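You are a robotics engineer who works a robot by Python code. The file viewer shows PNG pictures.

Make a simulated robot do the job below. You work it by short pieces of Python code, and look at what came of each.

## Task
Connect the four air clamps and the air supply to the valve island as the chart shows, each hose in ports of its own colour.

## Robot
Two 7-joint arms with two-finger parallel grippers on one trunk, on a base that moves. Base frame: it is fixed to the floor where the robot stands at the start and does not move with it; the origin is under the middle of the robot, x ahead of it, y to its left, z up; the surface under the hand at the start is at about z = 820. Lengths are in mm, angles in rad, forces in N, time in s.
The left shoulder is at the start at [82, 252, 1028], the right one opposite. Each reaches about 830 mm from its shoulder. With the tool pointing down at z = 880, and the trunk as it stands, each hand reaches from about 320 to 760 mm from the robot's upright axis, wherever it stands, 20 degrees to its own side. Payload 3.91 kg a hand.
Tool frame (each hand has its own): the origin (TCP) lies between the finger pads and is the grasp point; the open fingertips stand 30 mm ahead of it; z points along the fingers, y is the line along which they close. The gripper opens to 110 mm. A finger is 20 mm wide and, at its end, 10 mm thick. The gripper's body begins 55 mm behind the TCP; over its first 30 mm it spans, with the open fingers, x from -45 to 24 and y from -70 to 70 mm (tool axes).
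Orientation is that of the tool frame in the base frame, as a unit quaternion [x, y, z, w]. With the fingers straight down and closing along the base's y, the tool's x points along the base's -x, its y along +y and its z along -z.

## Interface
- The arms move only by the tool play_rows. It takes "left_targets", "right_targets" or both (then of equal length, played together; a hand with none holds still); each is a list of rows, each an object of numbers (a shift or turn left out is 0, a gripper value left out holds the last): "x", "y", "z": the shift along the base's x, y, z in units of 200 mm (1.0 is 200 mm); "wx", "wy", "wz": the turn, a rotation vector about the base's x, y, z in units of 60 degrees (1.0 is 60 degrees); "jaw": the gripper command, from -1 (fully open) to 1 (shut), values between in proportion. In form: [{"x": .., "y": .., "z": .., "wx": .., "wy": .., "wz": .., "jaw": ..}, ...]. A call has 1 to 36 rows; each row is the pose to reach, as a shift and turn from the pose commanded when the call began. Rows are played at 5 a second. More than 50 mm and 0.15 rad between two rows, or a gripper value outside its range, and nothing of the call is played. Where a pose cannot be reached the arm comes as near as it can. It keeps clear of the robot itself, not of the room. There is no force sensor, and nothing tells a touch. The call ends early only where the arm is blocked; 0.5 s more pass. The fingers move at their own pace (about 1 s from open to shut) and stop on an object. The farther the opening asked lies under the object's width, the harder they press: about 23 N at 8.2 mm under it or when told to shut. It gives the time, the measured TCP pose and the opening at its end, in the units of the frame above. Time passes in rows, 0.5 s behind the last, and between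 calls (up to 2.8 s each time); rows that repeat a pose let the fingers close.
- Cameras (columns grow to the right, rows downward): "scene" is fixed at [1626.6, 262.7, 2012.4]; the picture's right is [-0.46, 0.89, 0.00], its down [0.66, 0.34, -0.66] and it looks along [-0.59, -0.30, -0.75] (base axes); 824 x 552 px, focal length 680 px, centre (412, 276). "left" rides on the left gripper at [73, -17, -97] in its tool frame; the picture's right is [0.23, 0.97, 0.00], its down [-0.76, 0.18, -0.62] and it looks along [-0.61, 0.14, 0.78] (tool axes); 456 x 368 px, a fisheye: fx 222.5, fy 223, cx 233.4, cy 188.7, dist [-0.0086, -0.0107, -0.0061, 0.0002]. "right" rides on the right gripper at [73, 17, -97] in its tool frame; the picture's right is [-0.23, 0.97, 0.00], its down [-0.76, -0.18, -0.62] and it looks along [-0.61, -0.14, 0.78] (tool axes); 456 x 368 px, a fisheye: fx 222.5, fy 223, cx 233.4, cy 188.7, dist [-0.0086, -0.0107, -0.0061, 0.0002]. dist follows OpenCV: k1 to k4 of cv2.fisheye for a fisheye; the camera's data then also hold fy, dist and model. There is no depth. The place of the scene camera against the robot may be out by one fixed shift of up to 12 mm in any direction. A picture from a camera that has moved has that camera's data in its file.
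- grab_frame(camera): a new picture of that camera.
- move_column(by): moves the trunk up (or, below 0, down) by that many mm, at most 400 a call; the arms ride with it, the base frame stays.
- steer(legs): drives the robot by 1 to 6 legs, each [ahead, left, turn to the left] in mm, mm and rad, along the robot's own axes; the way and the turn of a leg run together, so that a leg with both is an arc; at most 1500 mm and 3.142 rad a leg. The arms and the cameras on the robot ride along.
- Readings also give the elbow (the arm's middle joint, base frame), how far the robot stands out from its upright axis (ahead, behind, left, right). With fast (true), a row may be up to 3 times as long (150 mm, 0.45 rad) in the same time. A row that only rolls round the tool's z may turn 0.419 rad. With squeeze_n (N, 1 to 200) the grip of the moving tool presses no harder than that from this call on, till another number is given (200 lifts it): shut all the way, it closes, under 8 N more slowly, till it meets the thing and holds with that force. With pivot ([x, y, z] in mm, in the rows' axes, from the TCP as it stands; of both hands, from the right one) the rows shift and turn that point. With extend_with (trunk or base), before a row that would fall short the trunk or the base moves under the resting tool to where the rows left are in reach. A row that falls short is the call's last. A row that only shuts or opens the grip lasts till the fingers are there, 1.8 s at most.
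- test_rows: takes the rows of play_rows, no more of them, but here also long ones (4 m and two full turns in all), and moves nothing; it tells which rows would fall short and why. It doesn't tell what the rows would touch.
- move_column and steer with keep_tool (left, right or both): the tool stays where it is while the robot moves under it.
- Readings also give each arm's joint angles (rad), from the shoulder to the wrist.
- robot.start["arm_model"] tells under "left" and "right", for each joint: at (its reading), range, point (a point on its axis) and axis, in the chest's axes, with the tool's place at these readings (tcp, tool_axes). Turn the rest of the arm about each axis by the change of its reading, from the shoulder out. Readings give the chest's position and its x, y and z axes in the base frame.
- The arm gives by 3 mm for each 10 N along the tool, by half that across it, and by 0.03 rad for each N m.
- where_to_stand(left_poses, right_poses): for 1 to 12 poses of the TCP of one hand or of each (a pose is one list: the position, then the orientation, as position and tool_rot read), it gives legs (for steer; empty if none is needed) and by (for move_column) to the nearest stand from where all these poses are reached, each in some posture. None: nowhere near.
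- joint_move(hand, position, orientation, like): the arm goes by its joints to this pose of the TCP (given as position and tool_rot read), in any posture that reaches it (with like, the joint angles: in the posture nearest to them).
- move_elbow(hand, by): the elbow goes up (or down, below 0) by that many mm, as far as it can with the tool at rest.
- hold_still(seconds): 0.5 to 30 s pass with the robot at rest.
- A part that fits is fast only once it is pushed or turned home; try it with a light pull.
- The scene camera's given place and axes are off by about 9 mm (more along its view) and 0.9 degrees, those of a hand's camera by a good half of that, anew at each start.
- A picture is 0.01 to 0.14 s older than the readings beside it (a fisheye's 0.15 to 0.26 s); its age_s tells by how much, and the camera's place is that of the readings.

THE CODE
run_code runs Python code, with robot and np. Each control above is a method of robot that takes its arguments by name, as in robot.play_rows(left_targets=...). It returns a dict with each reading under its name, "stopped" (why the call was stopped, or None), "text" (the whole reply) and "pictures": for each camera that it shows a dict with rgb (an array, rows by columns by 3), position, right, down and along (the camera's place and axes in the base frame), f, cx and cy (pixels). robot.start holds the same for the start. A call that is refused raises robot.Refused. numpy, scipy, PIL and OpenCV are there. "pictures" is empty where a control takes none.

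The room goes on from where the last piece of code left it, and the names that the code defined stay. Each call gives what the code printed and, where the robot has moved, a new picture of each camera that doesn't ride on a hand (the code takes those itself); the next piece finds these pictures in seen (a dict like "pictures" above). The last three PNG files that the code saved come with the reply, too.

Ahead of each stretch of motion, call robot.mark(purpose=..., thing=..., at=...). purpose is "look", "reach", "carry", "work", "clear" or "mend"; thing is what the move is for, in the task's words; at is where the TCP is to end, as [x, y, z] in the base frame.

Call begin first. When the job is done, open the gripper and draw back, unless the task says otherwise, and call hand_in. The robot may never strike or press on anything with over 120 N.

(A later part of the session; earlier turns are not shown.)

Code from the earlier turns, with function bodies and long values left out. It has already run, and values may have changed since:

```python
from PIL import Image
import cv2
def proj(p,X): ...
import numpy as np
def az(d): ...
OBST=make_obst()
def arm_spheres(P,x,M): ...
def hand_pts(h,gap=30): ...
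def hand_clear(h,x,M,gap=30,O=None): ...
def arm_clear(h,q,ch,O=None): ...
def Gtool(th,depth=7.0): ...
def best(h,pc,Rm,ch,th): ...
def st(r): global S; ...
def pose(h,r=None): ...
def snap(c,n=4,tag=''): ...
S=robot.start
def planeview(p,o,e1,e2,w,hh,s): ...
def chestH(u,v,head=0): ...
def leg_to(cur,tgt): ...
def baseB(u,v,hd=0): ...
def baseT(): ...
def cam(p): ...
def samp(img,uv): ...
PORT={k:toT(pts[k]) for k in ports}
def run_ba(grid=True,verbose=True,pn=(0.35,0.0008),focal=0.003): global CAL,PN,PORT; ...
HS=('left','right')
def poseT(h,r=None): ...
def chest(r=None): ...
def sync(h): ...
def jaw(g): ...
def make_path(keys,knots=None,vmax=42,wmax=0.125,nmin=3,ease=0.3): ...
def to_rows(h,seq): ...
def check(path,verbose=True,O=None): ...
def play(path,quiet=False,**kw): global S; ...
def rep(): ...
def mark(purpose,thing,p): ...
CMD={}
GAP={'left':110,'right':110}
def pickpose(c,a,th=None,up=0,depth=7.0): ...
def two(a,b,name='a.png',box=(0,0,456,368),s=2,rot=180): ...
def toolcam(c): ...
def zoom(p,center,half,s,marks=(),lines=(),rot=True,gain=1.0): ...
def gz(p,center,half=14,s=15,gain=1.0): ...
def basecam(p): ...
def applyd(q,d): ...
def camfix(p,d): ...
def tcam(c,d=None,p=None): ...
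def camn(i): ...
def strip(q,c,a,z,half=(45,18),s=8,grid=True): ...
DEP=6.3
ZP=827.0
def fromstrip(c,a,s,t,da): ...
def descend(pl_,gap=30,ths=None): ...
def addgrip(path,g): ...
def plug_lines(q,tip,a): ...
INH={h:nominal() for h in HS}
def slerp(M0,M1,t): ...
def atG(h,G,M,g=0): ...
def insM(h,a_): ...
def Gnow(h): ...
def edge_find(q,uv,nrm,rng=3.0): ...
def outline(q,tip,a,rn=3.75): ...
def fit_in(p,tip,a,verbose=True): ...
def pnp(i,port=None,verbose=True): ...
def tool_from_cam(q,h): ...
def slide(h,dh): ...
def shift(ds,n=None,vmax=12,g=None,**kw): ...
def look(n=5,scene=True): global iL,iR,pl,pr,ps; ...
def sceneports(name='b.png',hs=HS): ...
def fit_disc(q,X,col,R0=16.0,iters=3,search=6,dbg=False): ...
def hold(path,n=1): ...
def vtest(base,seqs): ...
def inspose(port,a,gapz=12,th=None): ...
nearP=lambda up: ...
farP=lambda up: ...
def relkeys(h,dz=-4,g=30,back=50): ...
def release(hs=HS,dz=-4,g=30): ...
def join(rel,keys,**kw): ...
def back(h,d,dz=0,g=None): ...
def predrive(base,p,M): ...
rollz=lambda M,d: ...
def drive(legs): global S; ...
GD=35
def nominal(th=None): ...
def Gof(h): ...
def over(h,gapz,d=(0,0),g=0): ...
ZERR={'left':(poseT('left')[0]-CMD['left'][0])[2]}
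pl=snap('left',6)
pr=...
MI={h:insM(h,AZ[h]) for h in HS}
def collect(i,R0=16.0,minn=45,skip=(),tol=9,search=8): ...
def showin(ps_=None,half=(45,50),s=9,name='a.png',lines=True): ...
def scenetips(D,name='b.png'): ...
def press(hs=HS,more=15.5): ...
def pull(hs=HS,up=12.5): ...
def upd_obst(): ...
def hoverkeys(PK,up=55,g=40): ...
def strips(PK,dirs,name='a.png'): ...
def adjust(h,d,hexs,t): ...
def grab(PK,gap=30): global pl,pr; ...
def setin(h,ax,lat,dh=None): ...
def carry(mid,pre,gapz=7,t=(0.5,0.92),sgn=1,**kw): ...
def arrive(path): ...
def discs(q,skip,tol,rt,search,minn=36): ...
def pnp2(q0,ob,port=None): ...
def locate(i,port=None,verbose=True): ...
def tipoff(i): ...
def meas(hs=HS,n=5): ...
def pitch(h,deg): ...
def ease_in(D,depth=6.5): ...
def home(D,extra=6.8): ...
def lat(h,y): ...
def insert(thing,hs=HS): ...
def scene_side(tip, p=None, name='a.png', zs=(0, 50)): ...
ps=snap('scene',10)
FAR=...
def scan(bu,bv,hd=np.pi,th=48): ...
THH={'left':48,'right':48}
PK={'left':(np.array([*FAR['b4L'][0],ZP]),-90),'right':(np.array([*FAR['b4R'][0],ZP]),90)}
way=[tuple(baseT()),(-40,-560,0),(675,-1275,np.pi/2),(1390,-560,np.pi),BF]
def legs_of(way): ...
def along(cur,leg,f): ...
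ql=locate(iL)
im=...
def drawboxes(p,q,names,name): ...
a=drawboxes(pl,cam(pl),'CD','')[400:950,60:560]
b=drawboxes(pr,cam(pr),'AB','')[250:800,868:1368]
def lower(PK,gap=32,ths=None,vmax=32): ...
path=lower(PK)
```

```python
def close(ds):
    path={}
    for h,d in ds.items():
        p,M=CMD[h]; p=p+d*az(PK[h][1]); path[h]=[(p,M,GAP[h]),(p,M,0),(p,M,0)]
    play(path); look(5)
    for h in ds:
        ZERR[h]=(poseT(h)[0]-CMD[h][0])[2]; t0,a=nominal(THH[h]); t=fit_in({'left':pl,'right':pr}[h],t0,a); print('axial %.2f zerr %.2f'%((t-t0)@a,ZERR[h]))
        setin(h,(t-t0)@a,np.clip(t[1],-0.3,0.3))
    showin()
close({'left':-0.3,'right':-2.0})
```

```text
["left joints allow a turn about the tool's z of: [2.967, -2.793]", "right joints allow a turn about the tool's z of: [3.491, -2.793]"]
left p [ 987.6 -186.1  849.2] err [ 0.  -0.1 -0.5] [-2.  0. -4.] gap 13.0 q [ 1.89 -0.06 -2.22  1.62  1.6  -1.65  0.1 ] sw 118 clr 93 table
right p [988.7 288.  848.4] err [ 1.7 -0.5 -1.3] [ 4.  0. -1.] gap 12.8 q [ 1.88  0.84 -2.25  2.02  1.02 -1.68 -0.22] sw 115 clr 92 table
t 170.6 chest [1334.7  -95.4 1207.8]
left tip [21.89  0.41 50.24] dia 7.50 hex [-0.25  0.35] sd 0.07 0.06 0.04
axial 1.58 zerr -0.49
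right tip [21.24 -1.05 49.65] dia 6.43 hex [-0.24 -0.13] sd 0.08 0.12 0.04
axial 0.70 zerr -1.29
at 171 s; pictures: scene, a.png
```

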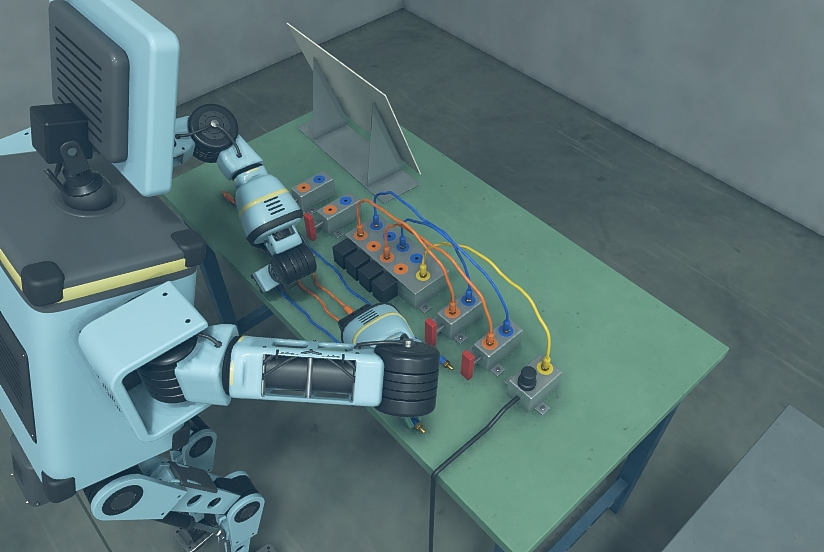

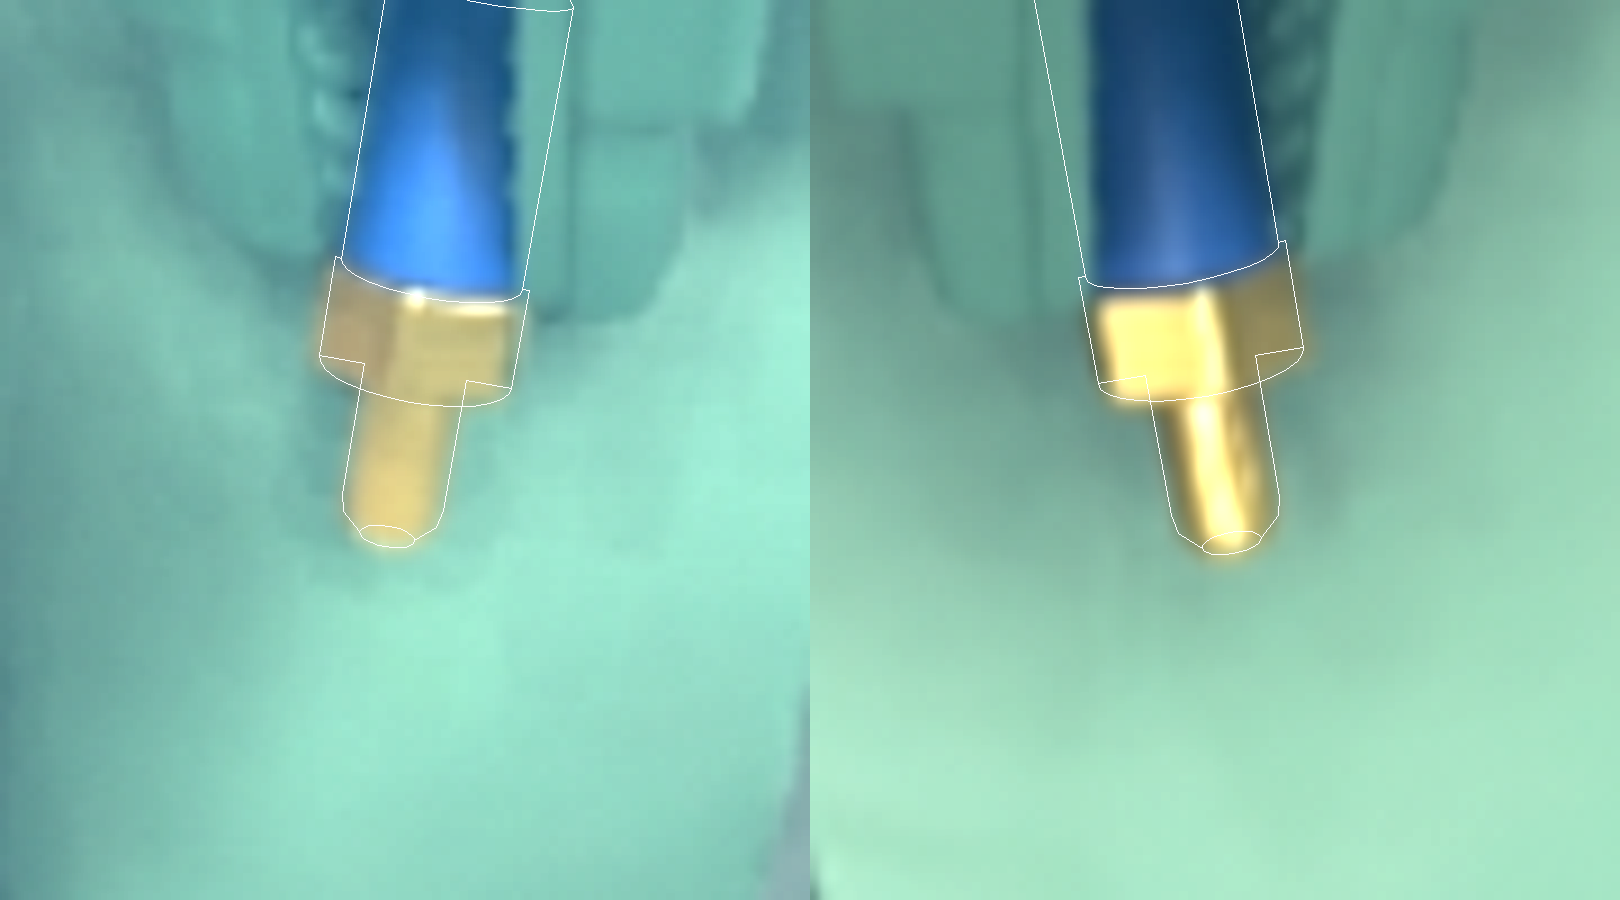

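```python
lat('left',0.3); lat('right',-0.35)
TARG={'left':'Db','right':'3b'}
for h in HS:
    out=[]
    for a_ in (160,170,180,190,195,200):
        M=insM(h,a_); p,_,_=atG(h,PORT[TARG[h]]+[0,0,GD-14],M)
        O={k:v for k,v in OBST.items() if k not in('cl'+TARG[h][0],'island')}
        c=hand_clear(h,p,M,13,O=O); out.append((a_,round(float(c[0])),c[1],c[2]))
    print(h,out)
AZ={'left':192,'right':180}
path,rp=carry({'left':(925,-275,950),'right':(915,85,950)},{'left':(825,-335,960),'right':(825,-72,945)},gapz=8)
for h in HS: print(h,[tuple(int(x) for x in p+M@Gof(h)) for p,M,g in path[h]])
```

```text
left [(160, 19, 'redD', 67), (170, 16, 'redD', 67), (180, 16, 'redD', 67), (190, 23, 'redD', 67), (195, 31, 'redD', 67), (200, 20, 'redC', 67)]
right [(160, 7, 'plug4o', 90), (170, 11, 'plug4o', 90), (180, 18, 'plug4o', 90), (190, 11, 'plug2o', 76), (195, 8, 'plug2o', 76), (200, 7, 'plug2o', 76)]
left rows 28 arm (89, 'redD', 10, 27) hand (22, 'table', 69, 0) margin 0.28 err 0.000 [ 1.87  0.73 -1.95  1.74  0.54 -1.07  1.67] sw 105
right rows 28 arm (99, 'plug4o', 10, 27) hand (22, 'table', 69, 0) margin 0.22 err 0.000 [ 1.67  0.22 -1.69  1.48  0.5  -1.24  1.53] sw 89
arm-arm 103
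every row is in reach
[499, 493, 484, 472, 460, 447, 434, 421, 408, 395, 382, 370, 358, 345, 330, 314, 299, 285, 274, 266, 262, 264, 268, 272, 274, 276, 276, 276]
left [(985, -202, 835), (983, -205, 848), (979, -210, 860), (975, -216, 875), (970, -223, 888), (965, -229, 901), (961, -236, 912), (956, -242, 922), (950, -249, 931), (944, -256, 938), (938, -262, 944), (931, -269, 948), (924, -275, 950), (916, -282, 951), (907, -289, 952), (898, -295, 953), (888, -302, 954), (877, -309, 956), (865, -316, 957), (851, -323, 958), (837, -330, 959), (819, -336, 959), (788, -343, 955), (751, -350, 946), (730, -354, 935), (722, -355, 925), (720, -356, 916), (720, -356, 916)]
right [(985, 297, 835), (982, 288, 848), (977, 274, 860), (972, 255, 875), (966, 237, 889), (961, 217, 902), (955, 198, 913), (949, 178, 923), (943, 159, 932), (936, 139, 939), (929, 120, 945), (921, 101, 948), (913, 82, 950), (906, 62, 950), (898, 40, 950), (889, 18, 950), (881, -3, 949), (871, -24, 949), (861, -42, 948), (849, -57, 947), (836, -67, 946), (820, -72, 944), (789, -76, 942), (752, -78, 938), (730, -79, 933), (723, -79, 926), (721, -79, 916), (721, -79, 916)]
at 171 s; pictures: scene
```

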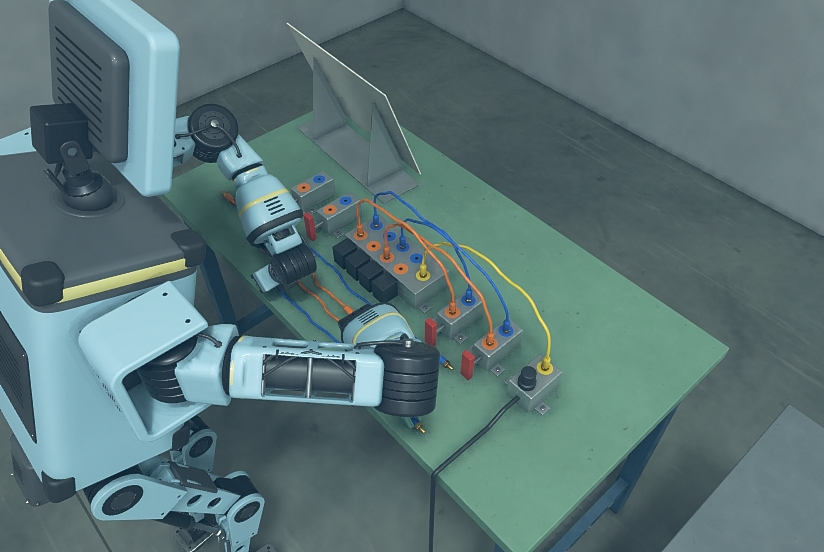

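```python
def carry_pre(mid,pre,t=0.52,**kw):
    keys={}
    for h in mid:
        MI[h]=insM(h,AZ[h]); M0_=CMD[h][1]; G0=Gnow(h); m=np.array(mid[h],float); inw=m-G0; inw[2]=0
        keys[h]=[atG(h,G0+[0,0,22]+0.07*inw,M0_),atG(h,m,slerp(M0_,MI[h],t)),atG(h,pre[h],MI[h])]
    path=hold(make_path(keys,vmax=42,wmax=0.14,ease=0.15)); rp=check(path,**kw)
    print([int(np.linalg.norm(a[0]+a[1]@Gof('left')-b[0]-b[1]@Gof('right'))) for a,b in zip(path['left'],path['right'])])
    return path,rp
path,rp=carry_pre({'left':(920,-275,950),'right':(910,80,950)},{'left':(805,-345,952),'right':(805,-77,940)})
mark('carry','blue hose, valve 3 to clamp D',over('right',8)[0])
play(path); look(3); two(pl,pr,'a.png')
Image.fromarray(ps['rgb']).crop((230,100,560,380)).resize((1320,1120),Image.LANCZOS).save('b.png')
```

```text
left rows 26 arm (101, 'table', 10, 0) hand (22, 'table', 69, 0) margin 0.31 err 0.000 [ 1.94  0.85 -1.97  2.11  0.52 -1.3   1.77] sw 103
right rows 26 arm (101, 'table', 10, 0) hand (22, 'table', 69, 0) margin 0.22 err 0.000 [ 1.69  0.3  -1.69  1.84  0.47 -1.49  1.66] sw 87
arm-arm 102
every row is in reach
[499, 493, 483, 471, 459, 446, 433, 419, 406, 394, 381, 370, 359, 348, 338, 328, 319, 310, 302, 293, 286, 279, 273, 270, 268, 268]
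["left joints allow a turn about the tool's z of: [5.061, -2.967]", "right joints allow a turn about the tool's z of: [2.443, -5.411]"]
left p [ 826.3 -340.3  967.1] err [-0.5 -0.2  0.4] [-5. -1.  0.] gap 13.0 q [ 2.    0.83 -2.05  2.1   0.52 -1.26  1.81] sw 107 clr 148 redD
right p [828.3 -78.2 954.8] err [ 1.5 -0.8  1.2] [-3.  4.  3.] gap 13.1 q [ 1.68  0.3  -1.69  1.84  0.47 -1.48  1.66] sw 87 clr 161 sol
t 176.3 chest [1336.   -96.5 1210.1]
at 176 s; pictures: scene, a.png, b.png
```

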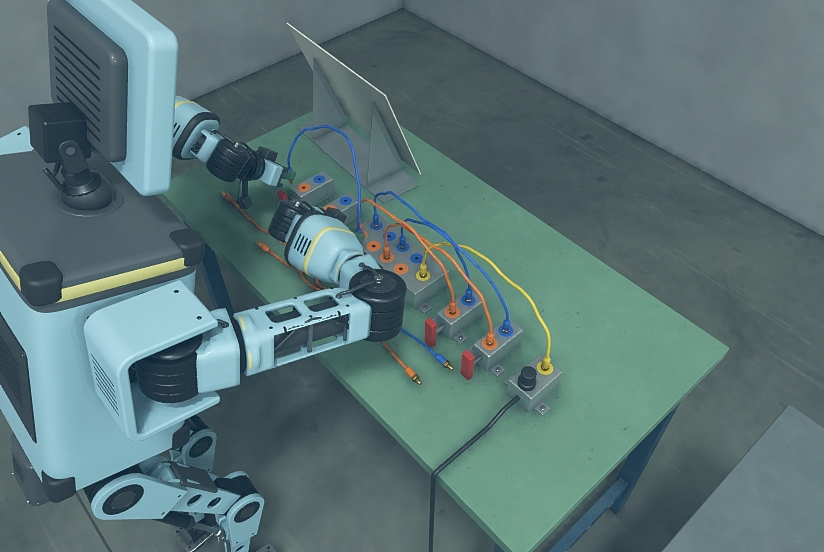

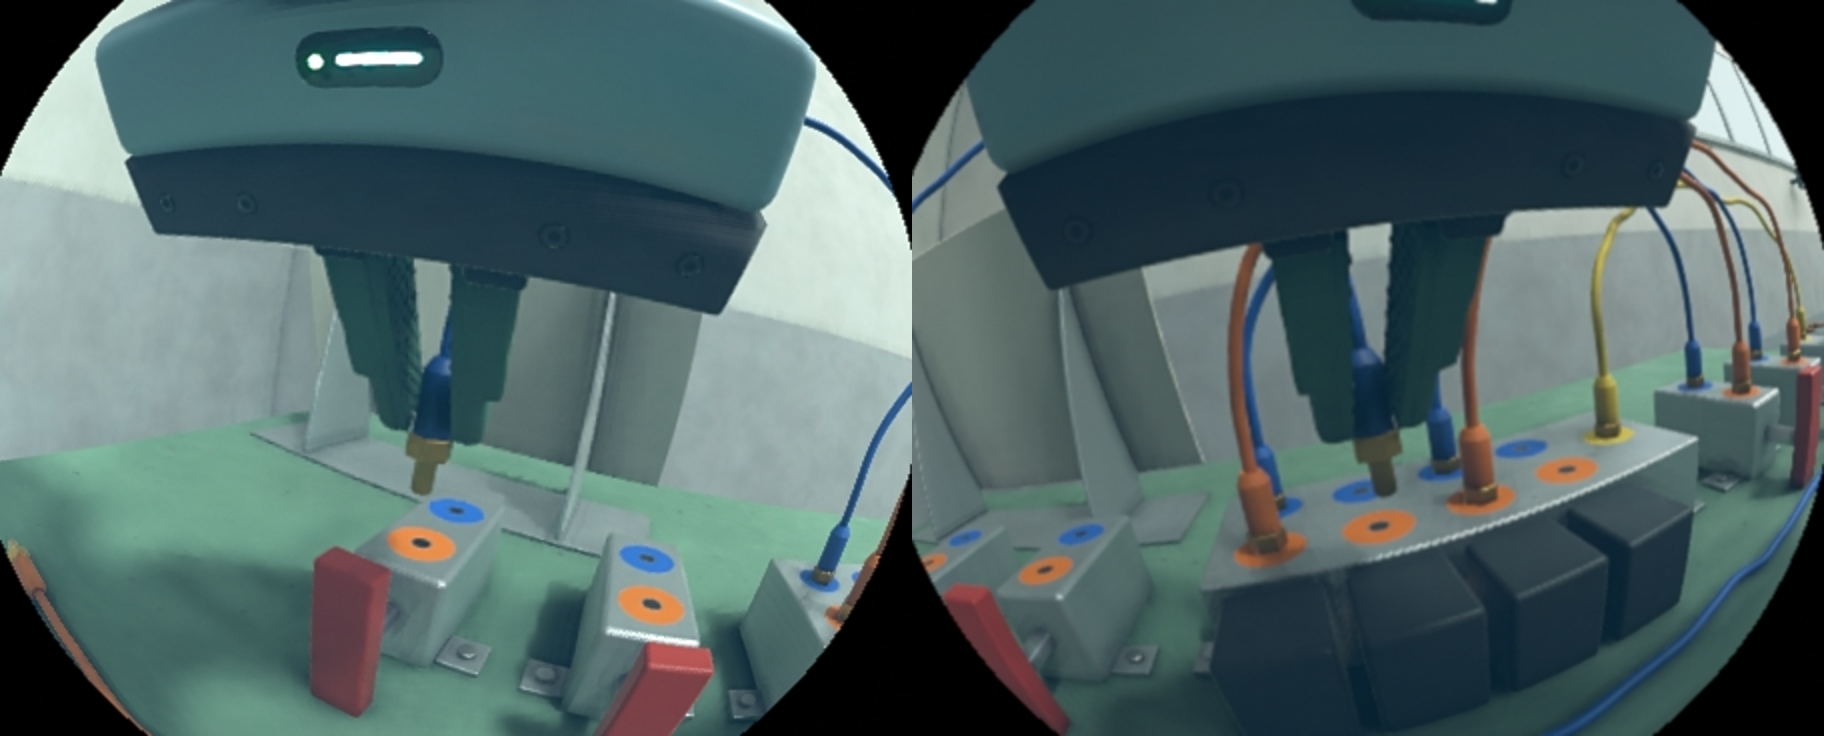

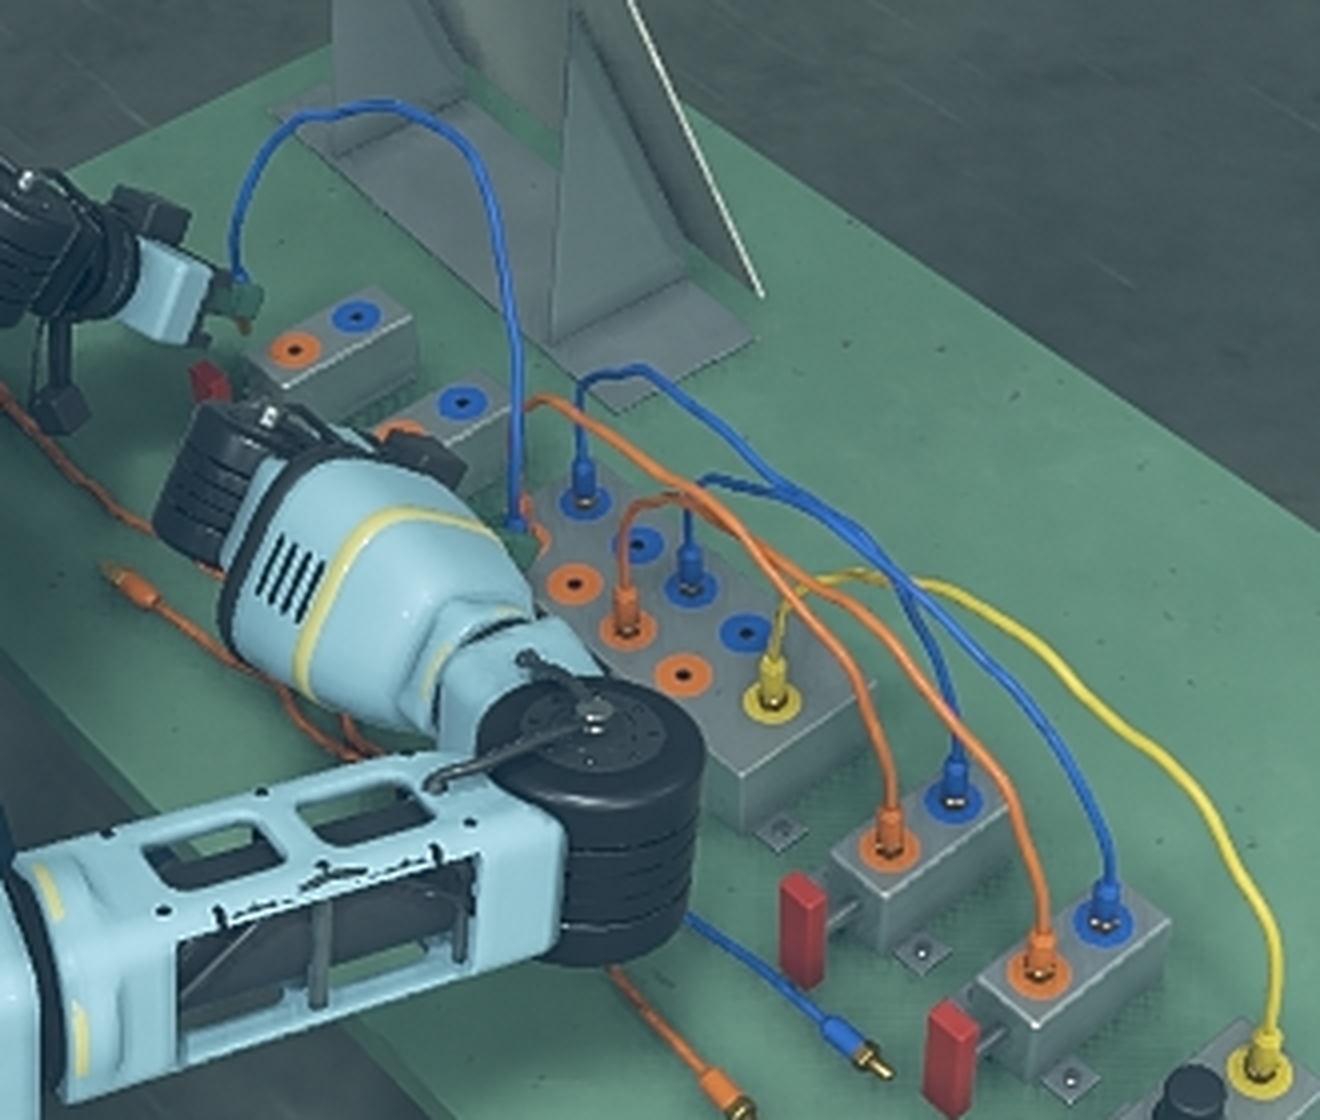

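```python
def go_in(gapz=8,off=None,up=19):
    keys={}
    for h in HS:
        d=np.zeros(2) if off is None else np.array(off[h]); MI[h]=insM(h,AZ[h])
        keys[h]=[over(h,up,d-10*az(AZ[h])[:2]),over(h,gapz,d)]
    path=hold(make_path(keys,vmax=21,ease=0.25)); check(path); return path
for h,i in (('left',iL),('right',iR)): tipoff(i)
for p in (pl,pr): print('model',INH[p['cam']][0].round(2)); fit_in(p,*INH[p['cam']])
path=go_in(off={'left':(0,1.5),'right':(-1,1.5)})
D=arrive(path)
Image.fromarray(ps['rgb']).crop((230,100,560,380)).resize((1320,1120),Image.LANCZOS).save('b.png')
```

```text
pnp ['Db', 'Cb', 'Do', 'Co'] [ 0.76 -2.32 -0.85] [ 0.6  1.  -0.4] res 0.05
left Db tip-port [85.24 10.01 41.65] axis [ 0.    -0.003 -1.   ] tcp-cmd [ 1.05 -0.94 -1.71]
 pnp ['3b', '1b', 'Co', '3o', '1o'] [ 1.63 -2.11 -1.47] [ 1.9 -2.7  2. ] res 0.12
right 3b tip-port [86.46 -0.85 30.54] axis [-0.001 -0.005 -1.   ] tcp-cmd [ 3.02 -3.06 -0.82]
model [22.01  0.3  49.89]
left tip [21.92  0.65 49.81] dia 7.53 hex [0.21 0.08] sd 0.18 0.1 0.09
model [21.58 -0.35 48.74]
right tip [22.06 -0.78 49.18] dia 7.44 hex [-0.02 -0.16] sd 0.1 0.14 0.04
left rows 7 arm (89, 'redD', 10, 6) hand (42, 'redD', 67, 6) margin 0.45 err 0.000 [ 1.89  0.71 -2.    1.73  0.54 -1.06  1.71] sw 107
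right rows 7 arm (98, 'plug2o', 10, 6) hand (23, 'plug2o', 74, 6) margin 0.55 err 0.000 [ 1.66  0.23 -1.68  1.48  0.49 -1.24  1.51] sw 88
arm-arm 108
every row is in reach
["left joints allow a turn about the tool's z of: [5.061, -2.967]", "right joints allow a turn about the tool's z of: [2.443, -5.061]"]
left p [ 742.8 -350.   931.7] err [ 0.1 -0.4  0.3] [ 2.  6. -1.] gap 13.0 q [ 1.92  0.7  -2.05  1.73  0.55 -1.04  1.74] sw 109 clr 89 redD
right p [742.8 -78.4 930.6] err [ 0.5 -0.1  0.3] [-3.  4.  3.] gap 13.1 q [ 1.65  0.23 -1.68  1.48  0.48 -1.24  1.52] sw 88 clr 99 plug2o
t 178.1 chest [1335.9  -95.5 1211.4]
 pnp ['Db', 'Cb', 'Do', 'Co'] [ 0.49 -2.25 -0.85] [-0.1  2.   0.7] res 0.04
left Db tip-port [1.79 0.67 5.88] axis [-0.004  0.001 -1.   ] tcp-cmd [ 2.   -0.82 -2.21]
 pnp ['Cb', '3b', '3o', '1o'] [ 0.79 -2.21 -1.63] [ 2.6 -1.1 -1.1] res 0.04
right 3b tip-port [ 2.07 -0.46  6.4 ] axis [ 0.    -0.002 -1.   ] tcp-cmd [ 3.07 -1.84 -1.6 ]
model [22.01  0.3  49.89]
left tip [21.66  0.62 49.58] dia 7.54 hex [0.32 0.07] sd 0.19 0.1 0.04
model [21.58 -0.35 48.74]
right tip [21.78 -0.74 48.93] dia 7.48 hex [-0.01 -0.11] sd 0.1 0.12 0.02
at 178 s; pictures: scene, a.png, c.png, b.png
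```

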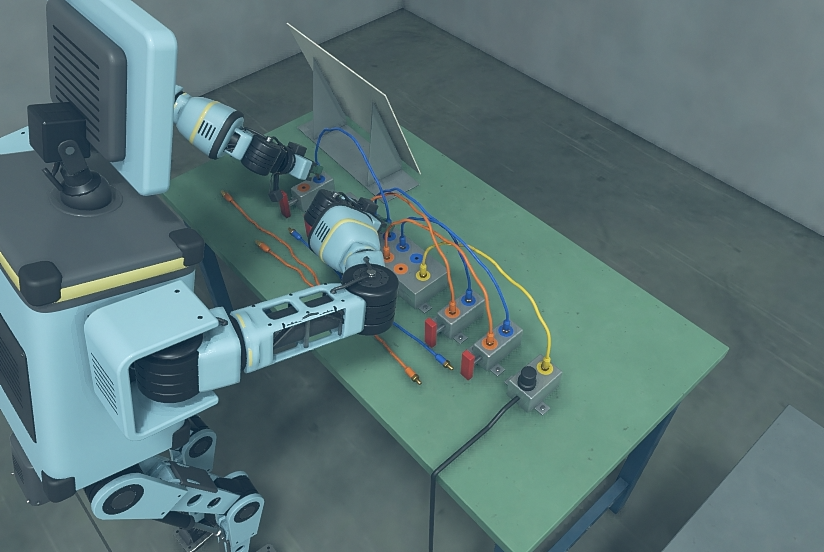

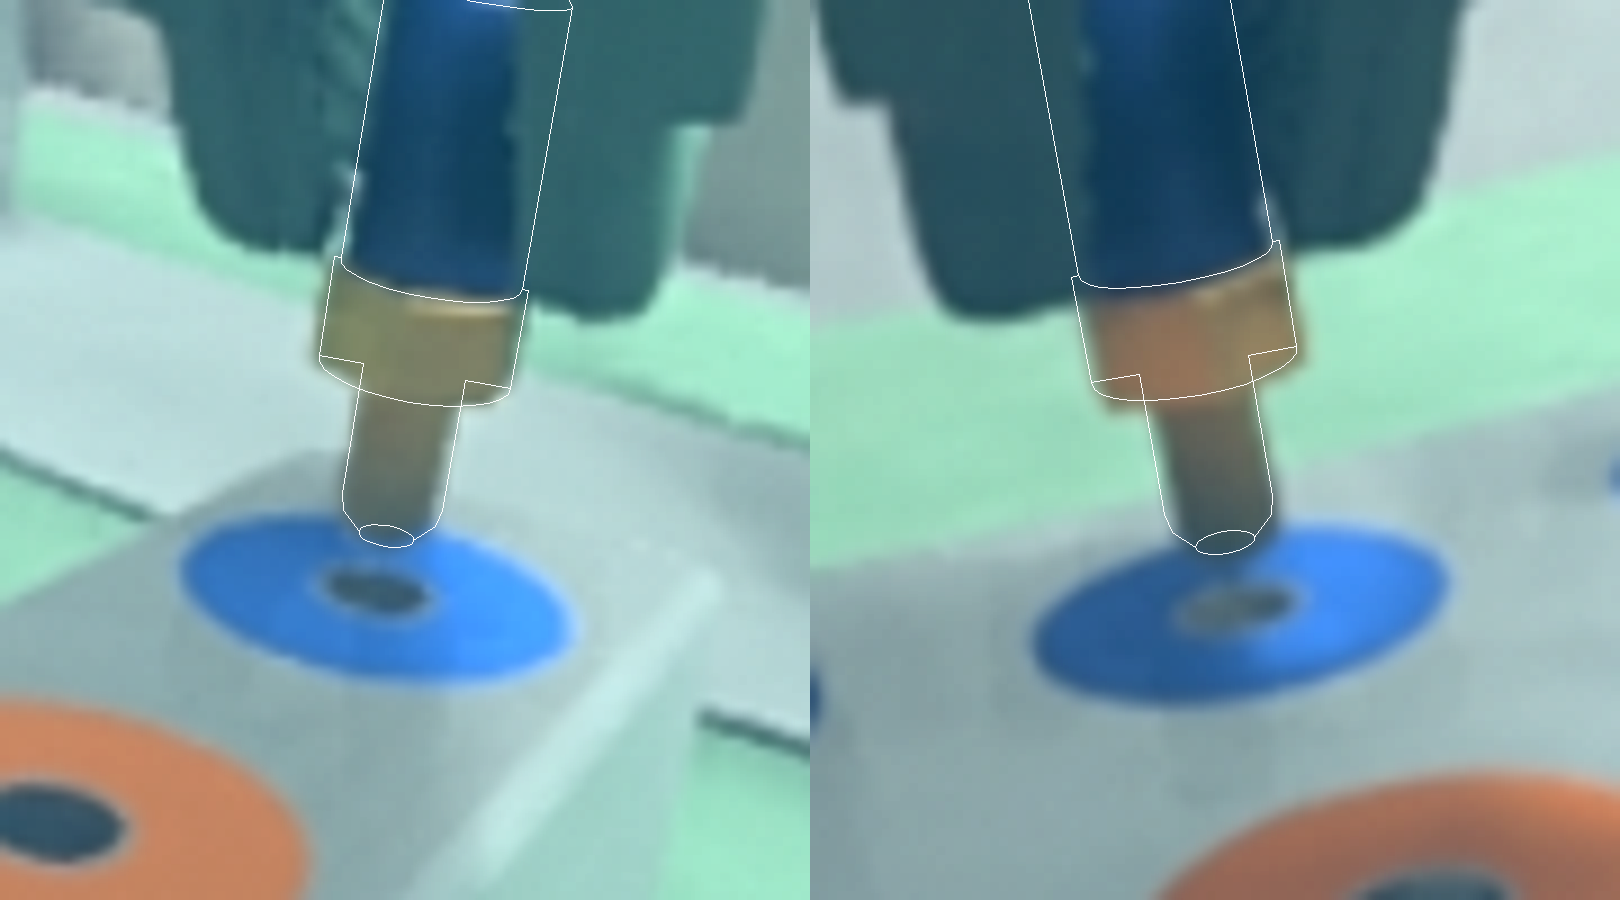

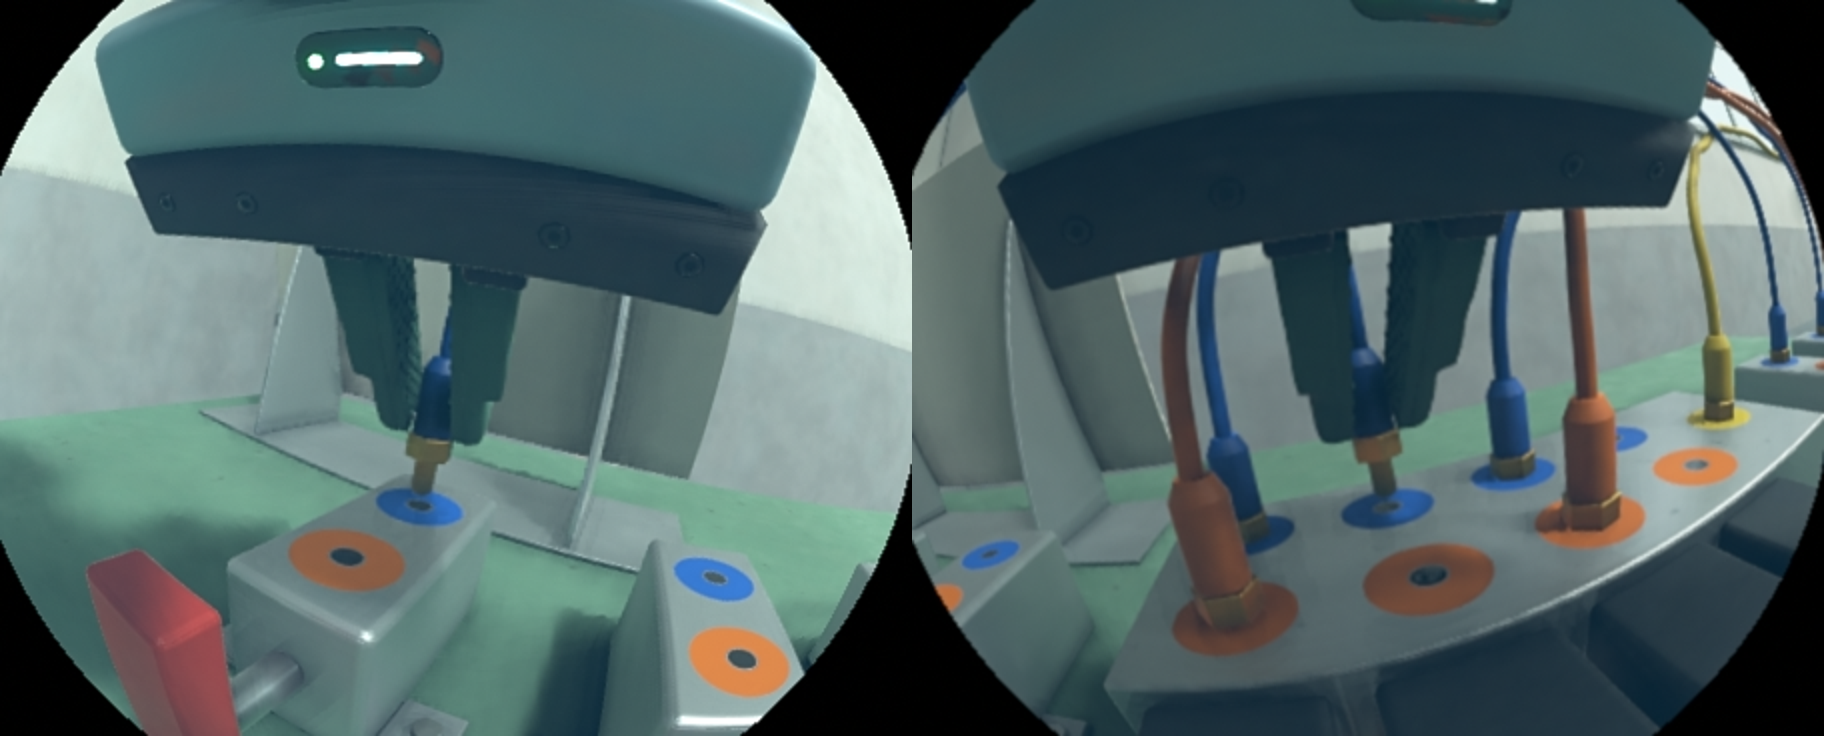

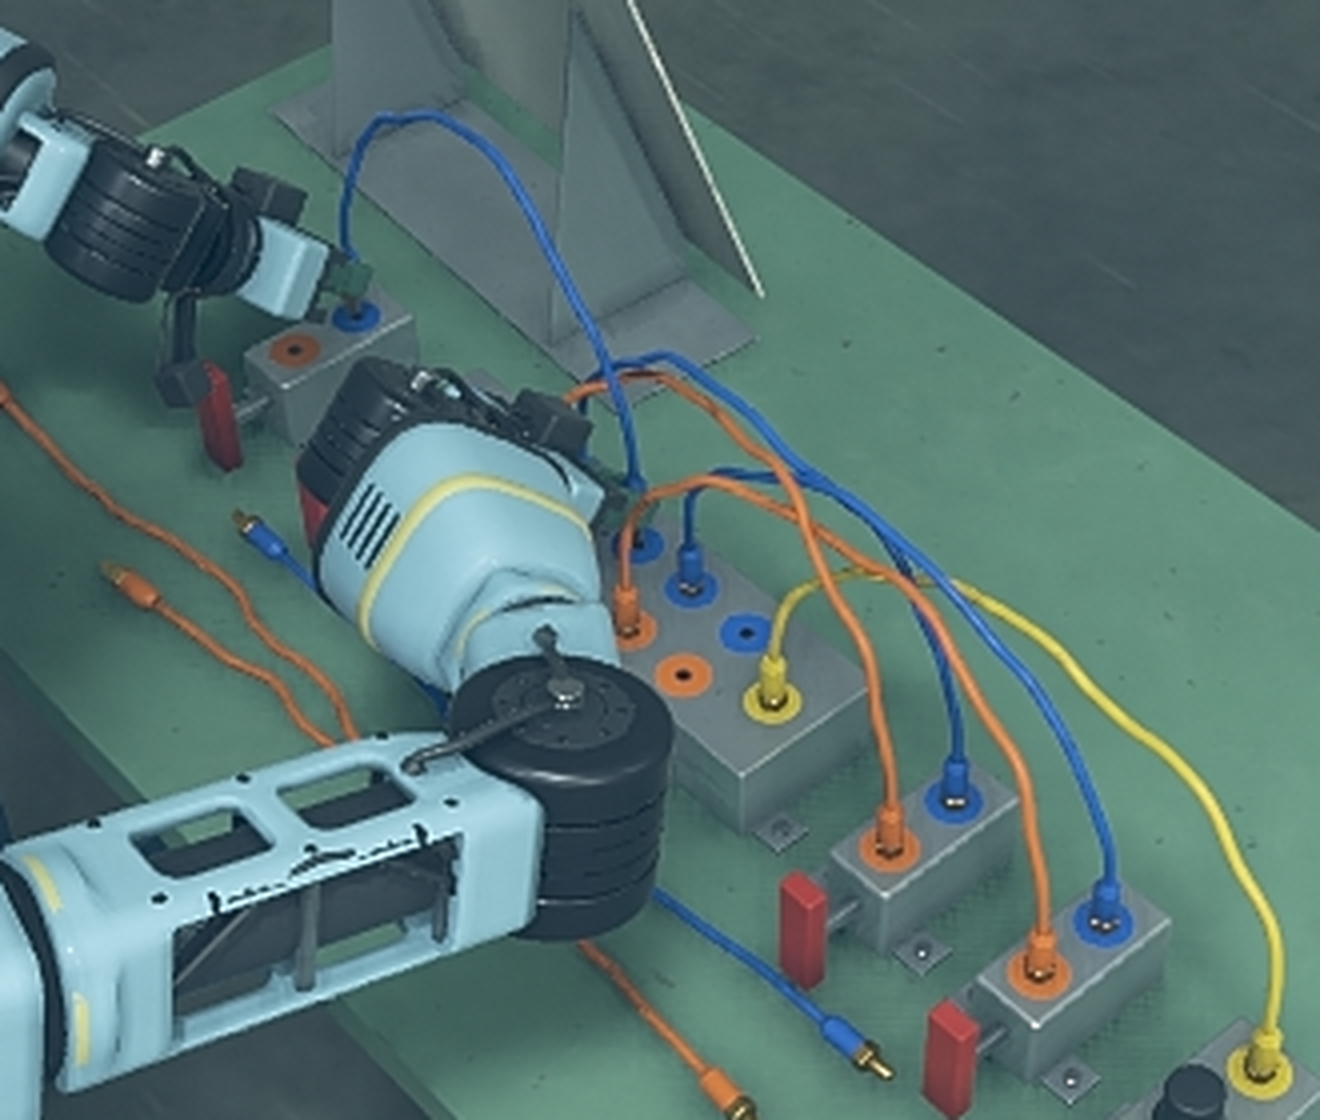

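```python
INH['left']=(np.array([21.7,0.55,49.6]),INH['left'][1]); INH['right']=(np.array([21.8,-0.7,48.95]),INH['right'][1])
D=insert('blue hose, valve 3 to clamp D')
```

```text
pnp ['Db', 'Cb', 'Do', 'Co'] [ 0.49 -2.25 -0.85] [-0.1  2.   0.7] res 0.04
left Db tip-port [1.85 0.42 6.31] axis [-0.004  0.001 -1.   ] tcp-cmd [ 2.   -0.82 -2.21]
 pnp ['Cb', '3b', '3o', '1o'] [ 0.79 -2.21 -1.63] [ 2.6 -1.1 -1.1] res 0.04
right 3b tip-port [ 2.07 -0.11  6.09] axis [ 0.    -0.002 -1.   ] tcp-cmd [ 3.07 -1.84 -1.6 ]
["left joints allow a turn about the tool's z of: [5.061, -2.967]", "right joints allow a turn about the tool's z of: [2.443, -5.061]"]
 pnp ['Db', 'Cb', 'Do', 'Co'] [-0.54 -1.92 -1.36] [-0.6  0.6  0.4] res 0.05
left Db tip-port [-0.19  0.06 -2.81] axis [-0.008  0.001 -1.   ] tcp-cmd [ 2.   -0.82  1.4 ]
 pnp ['3b', '3o', '1o'] [ 0.04 -0.21 -2.61] [2.6 0.7 2.1] res 0.04
right 3b tip-port [ 0.02 -0.15 -3.23] axis [-0.002 -0.001 -1.   ] tcp-cmd [ 3.2  -2.    1.62]
["left joints allow a turn about the tool's z of: [5.061, -2.967]", "right joints allow a turn about the tool's z of: [2.443, -5.061]"]
 pnp ['Db', 'Cb', 'Do', 'Co'] [-0.68 -1.69 -1.27] [2.7 3.3 1. ] res 0.06
left Db tip-port [ -0.21  -0.05 -13.7 ] axis [-0.021 -0.003 -1.   ] tcp-cmd [ 2.6  -0.64  8.18]
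 pnp ['Cb', '3b', '3o', '1o'] [-0.83 -1.12 -2.56] [3.4 1.1 0.4] res 0.11
right 3b tip-port [  0.06  -0.03 -13.3 ] axis [-0.024 -0.002 -1.   ] tcp-cmd [ 4.28 -1.92  8.64]
left p [ 741.7 -352.2  909.7] err [ 0.9 -2.2  9.1] [-3. 25.  1.] gap 13.0 q [ 1.88  0.68 -2.06  1.69  0.48 -1.02  1.78] sw 110 clr 67 redD
right p [742.2 -80.2 910.2] err [ 2.  -2.  10.1] [-0. 27. -2.] gap 13.1 q [ 1.63  0.21 -1.71  1.43  0.43 -1.2   1.56] sw 89 clr 83 plug2o
t 180.9 chest [1340.1  -95.  1211.4]
["left joints allow a turn about the tool's z of: [5.061, -2.967]", "right joints allow a turn about the tool's z of: [2.443, -5.061]"]
 pnp ['Db', 'Cb', 'Do', 'Co'] [ 0.49 -4.53 -2.29] [-11.5   0.4   0.9] res 0.12
left Db tip-port [ -0.03  -0.28 -13.95] axis [-0.004 -0.002 -1.   ] tcp-cmd [ 1.97 -1.04 -5.29]
 pnp ['3b', '3o', '1o'] [-0.59 -2.12 -2.1 ] [-3.9 -0.1  2.8] res 0.18
right 3b tip-port [  0.45  -0.08 -13.72] axis [ 0.005 -0.003 -1.   ] tcp-cmd [ 3.27 -1.82 -5.7 ]
left p [ 740.  -351.7  911.4] err [-0.8 -1.6 -2.8] [ 4. -6. -3.] gap 12.9 q [ 1.9   0.69 -2.05  1.7   0.52 -1.01  1.75] sw 110 clr 69 redD
right p [741.1 -79.7 910.9] err [ 0.9 -1.5 -3.8] [ -2. -10.   4.] gap 13.1 q [ 1.64  0.22 -1.7   1.44  0.48 -1.21  1.52] sw 88 clr 83 plug2o
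t 181.8 chest [1334.8  -95.7 1208.9]
at 182 s; pictures: scene, c.png, b.png, a.png
```

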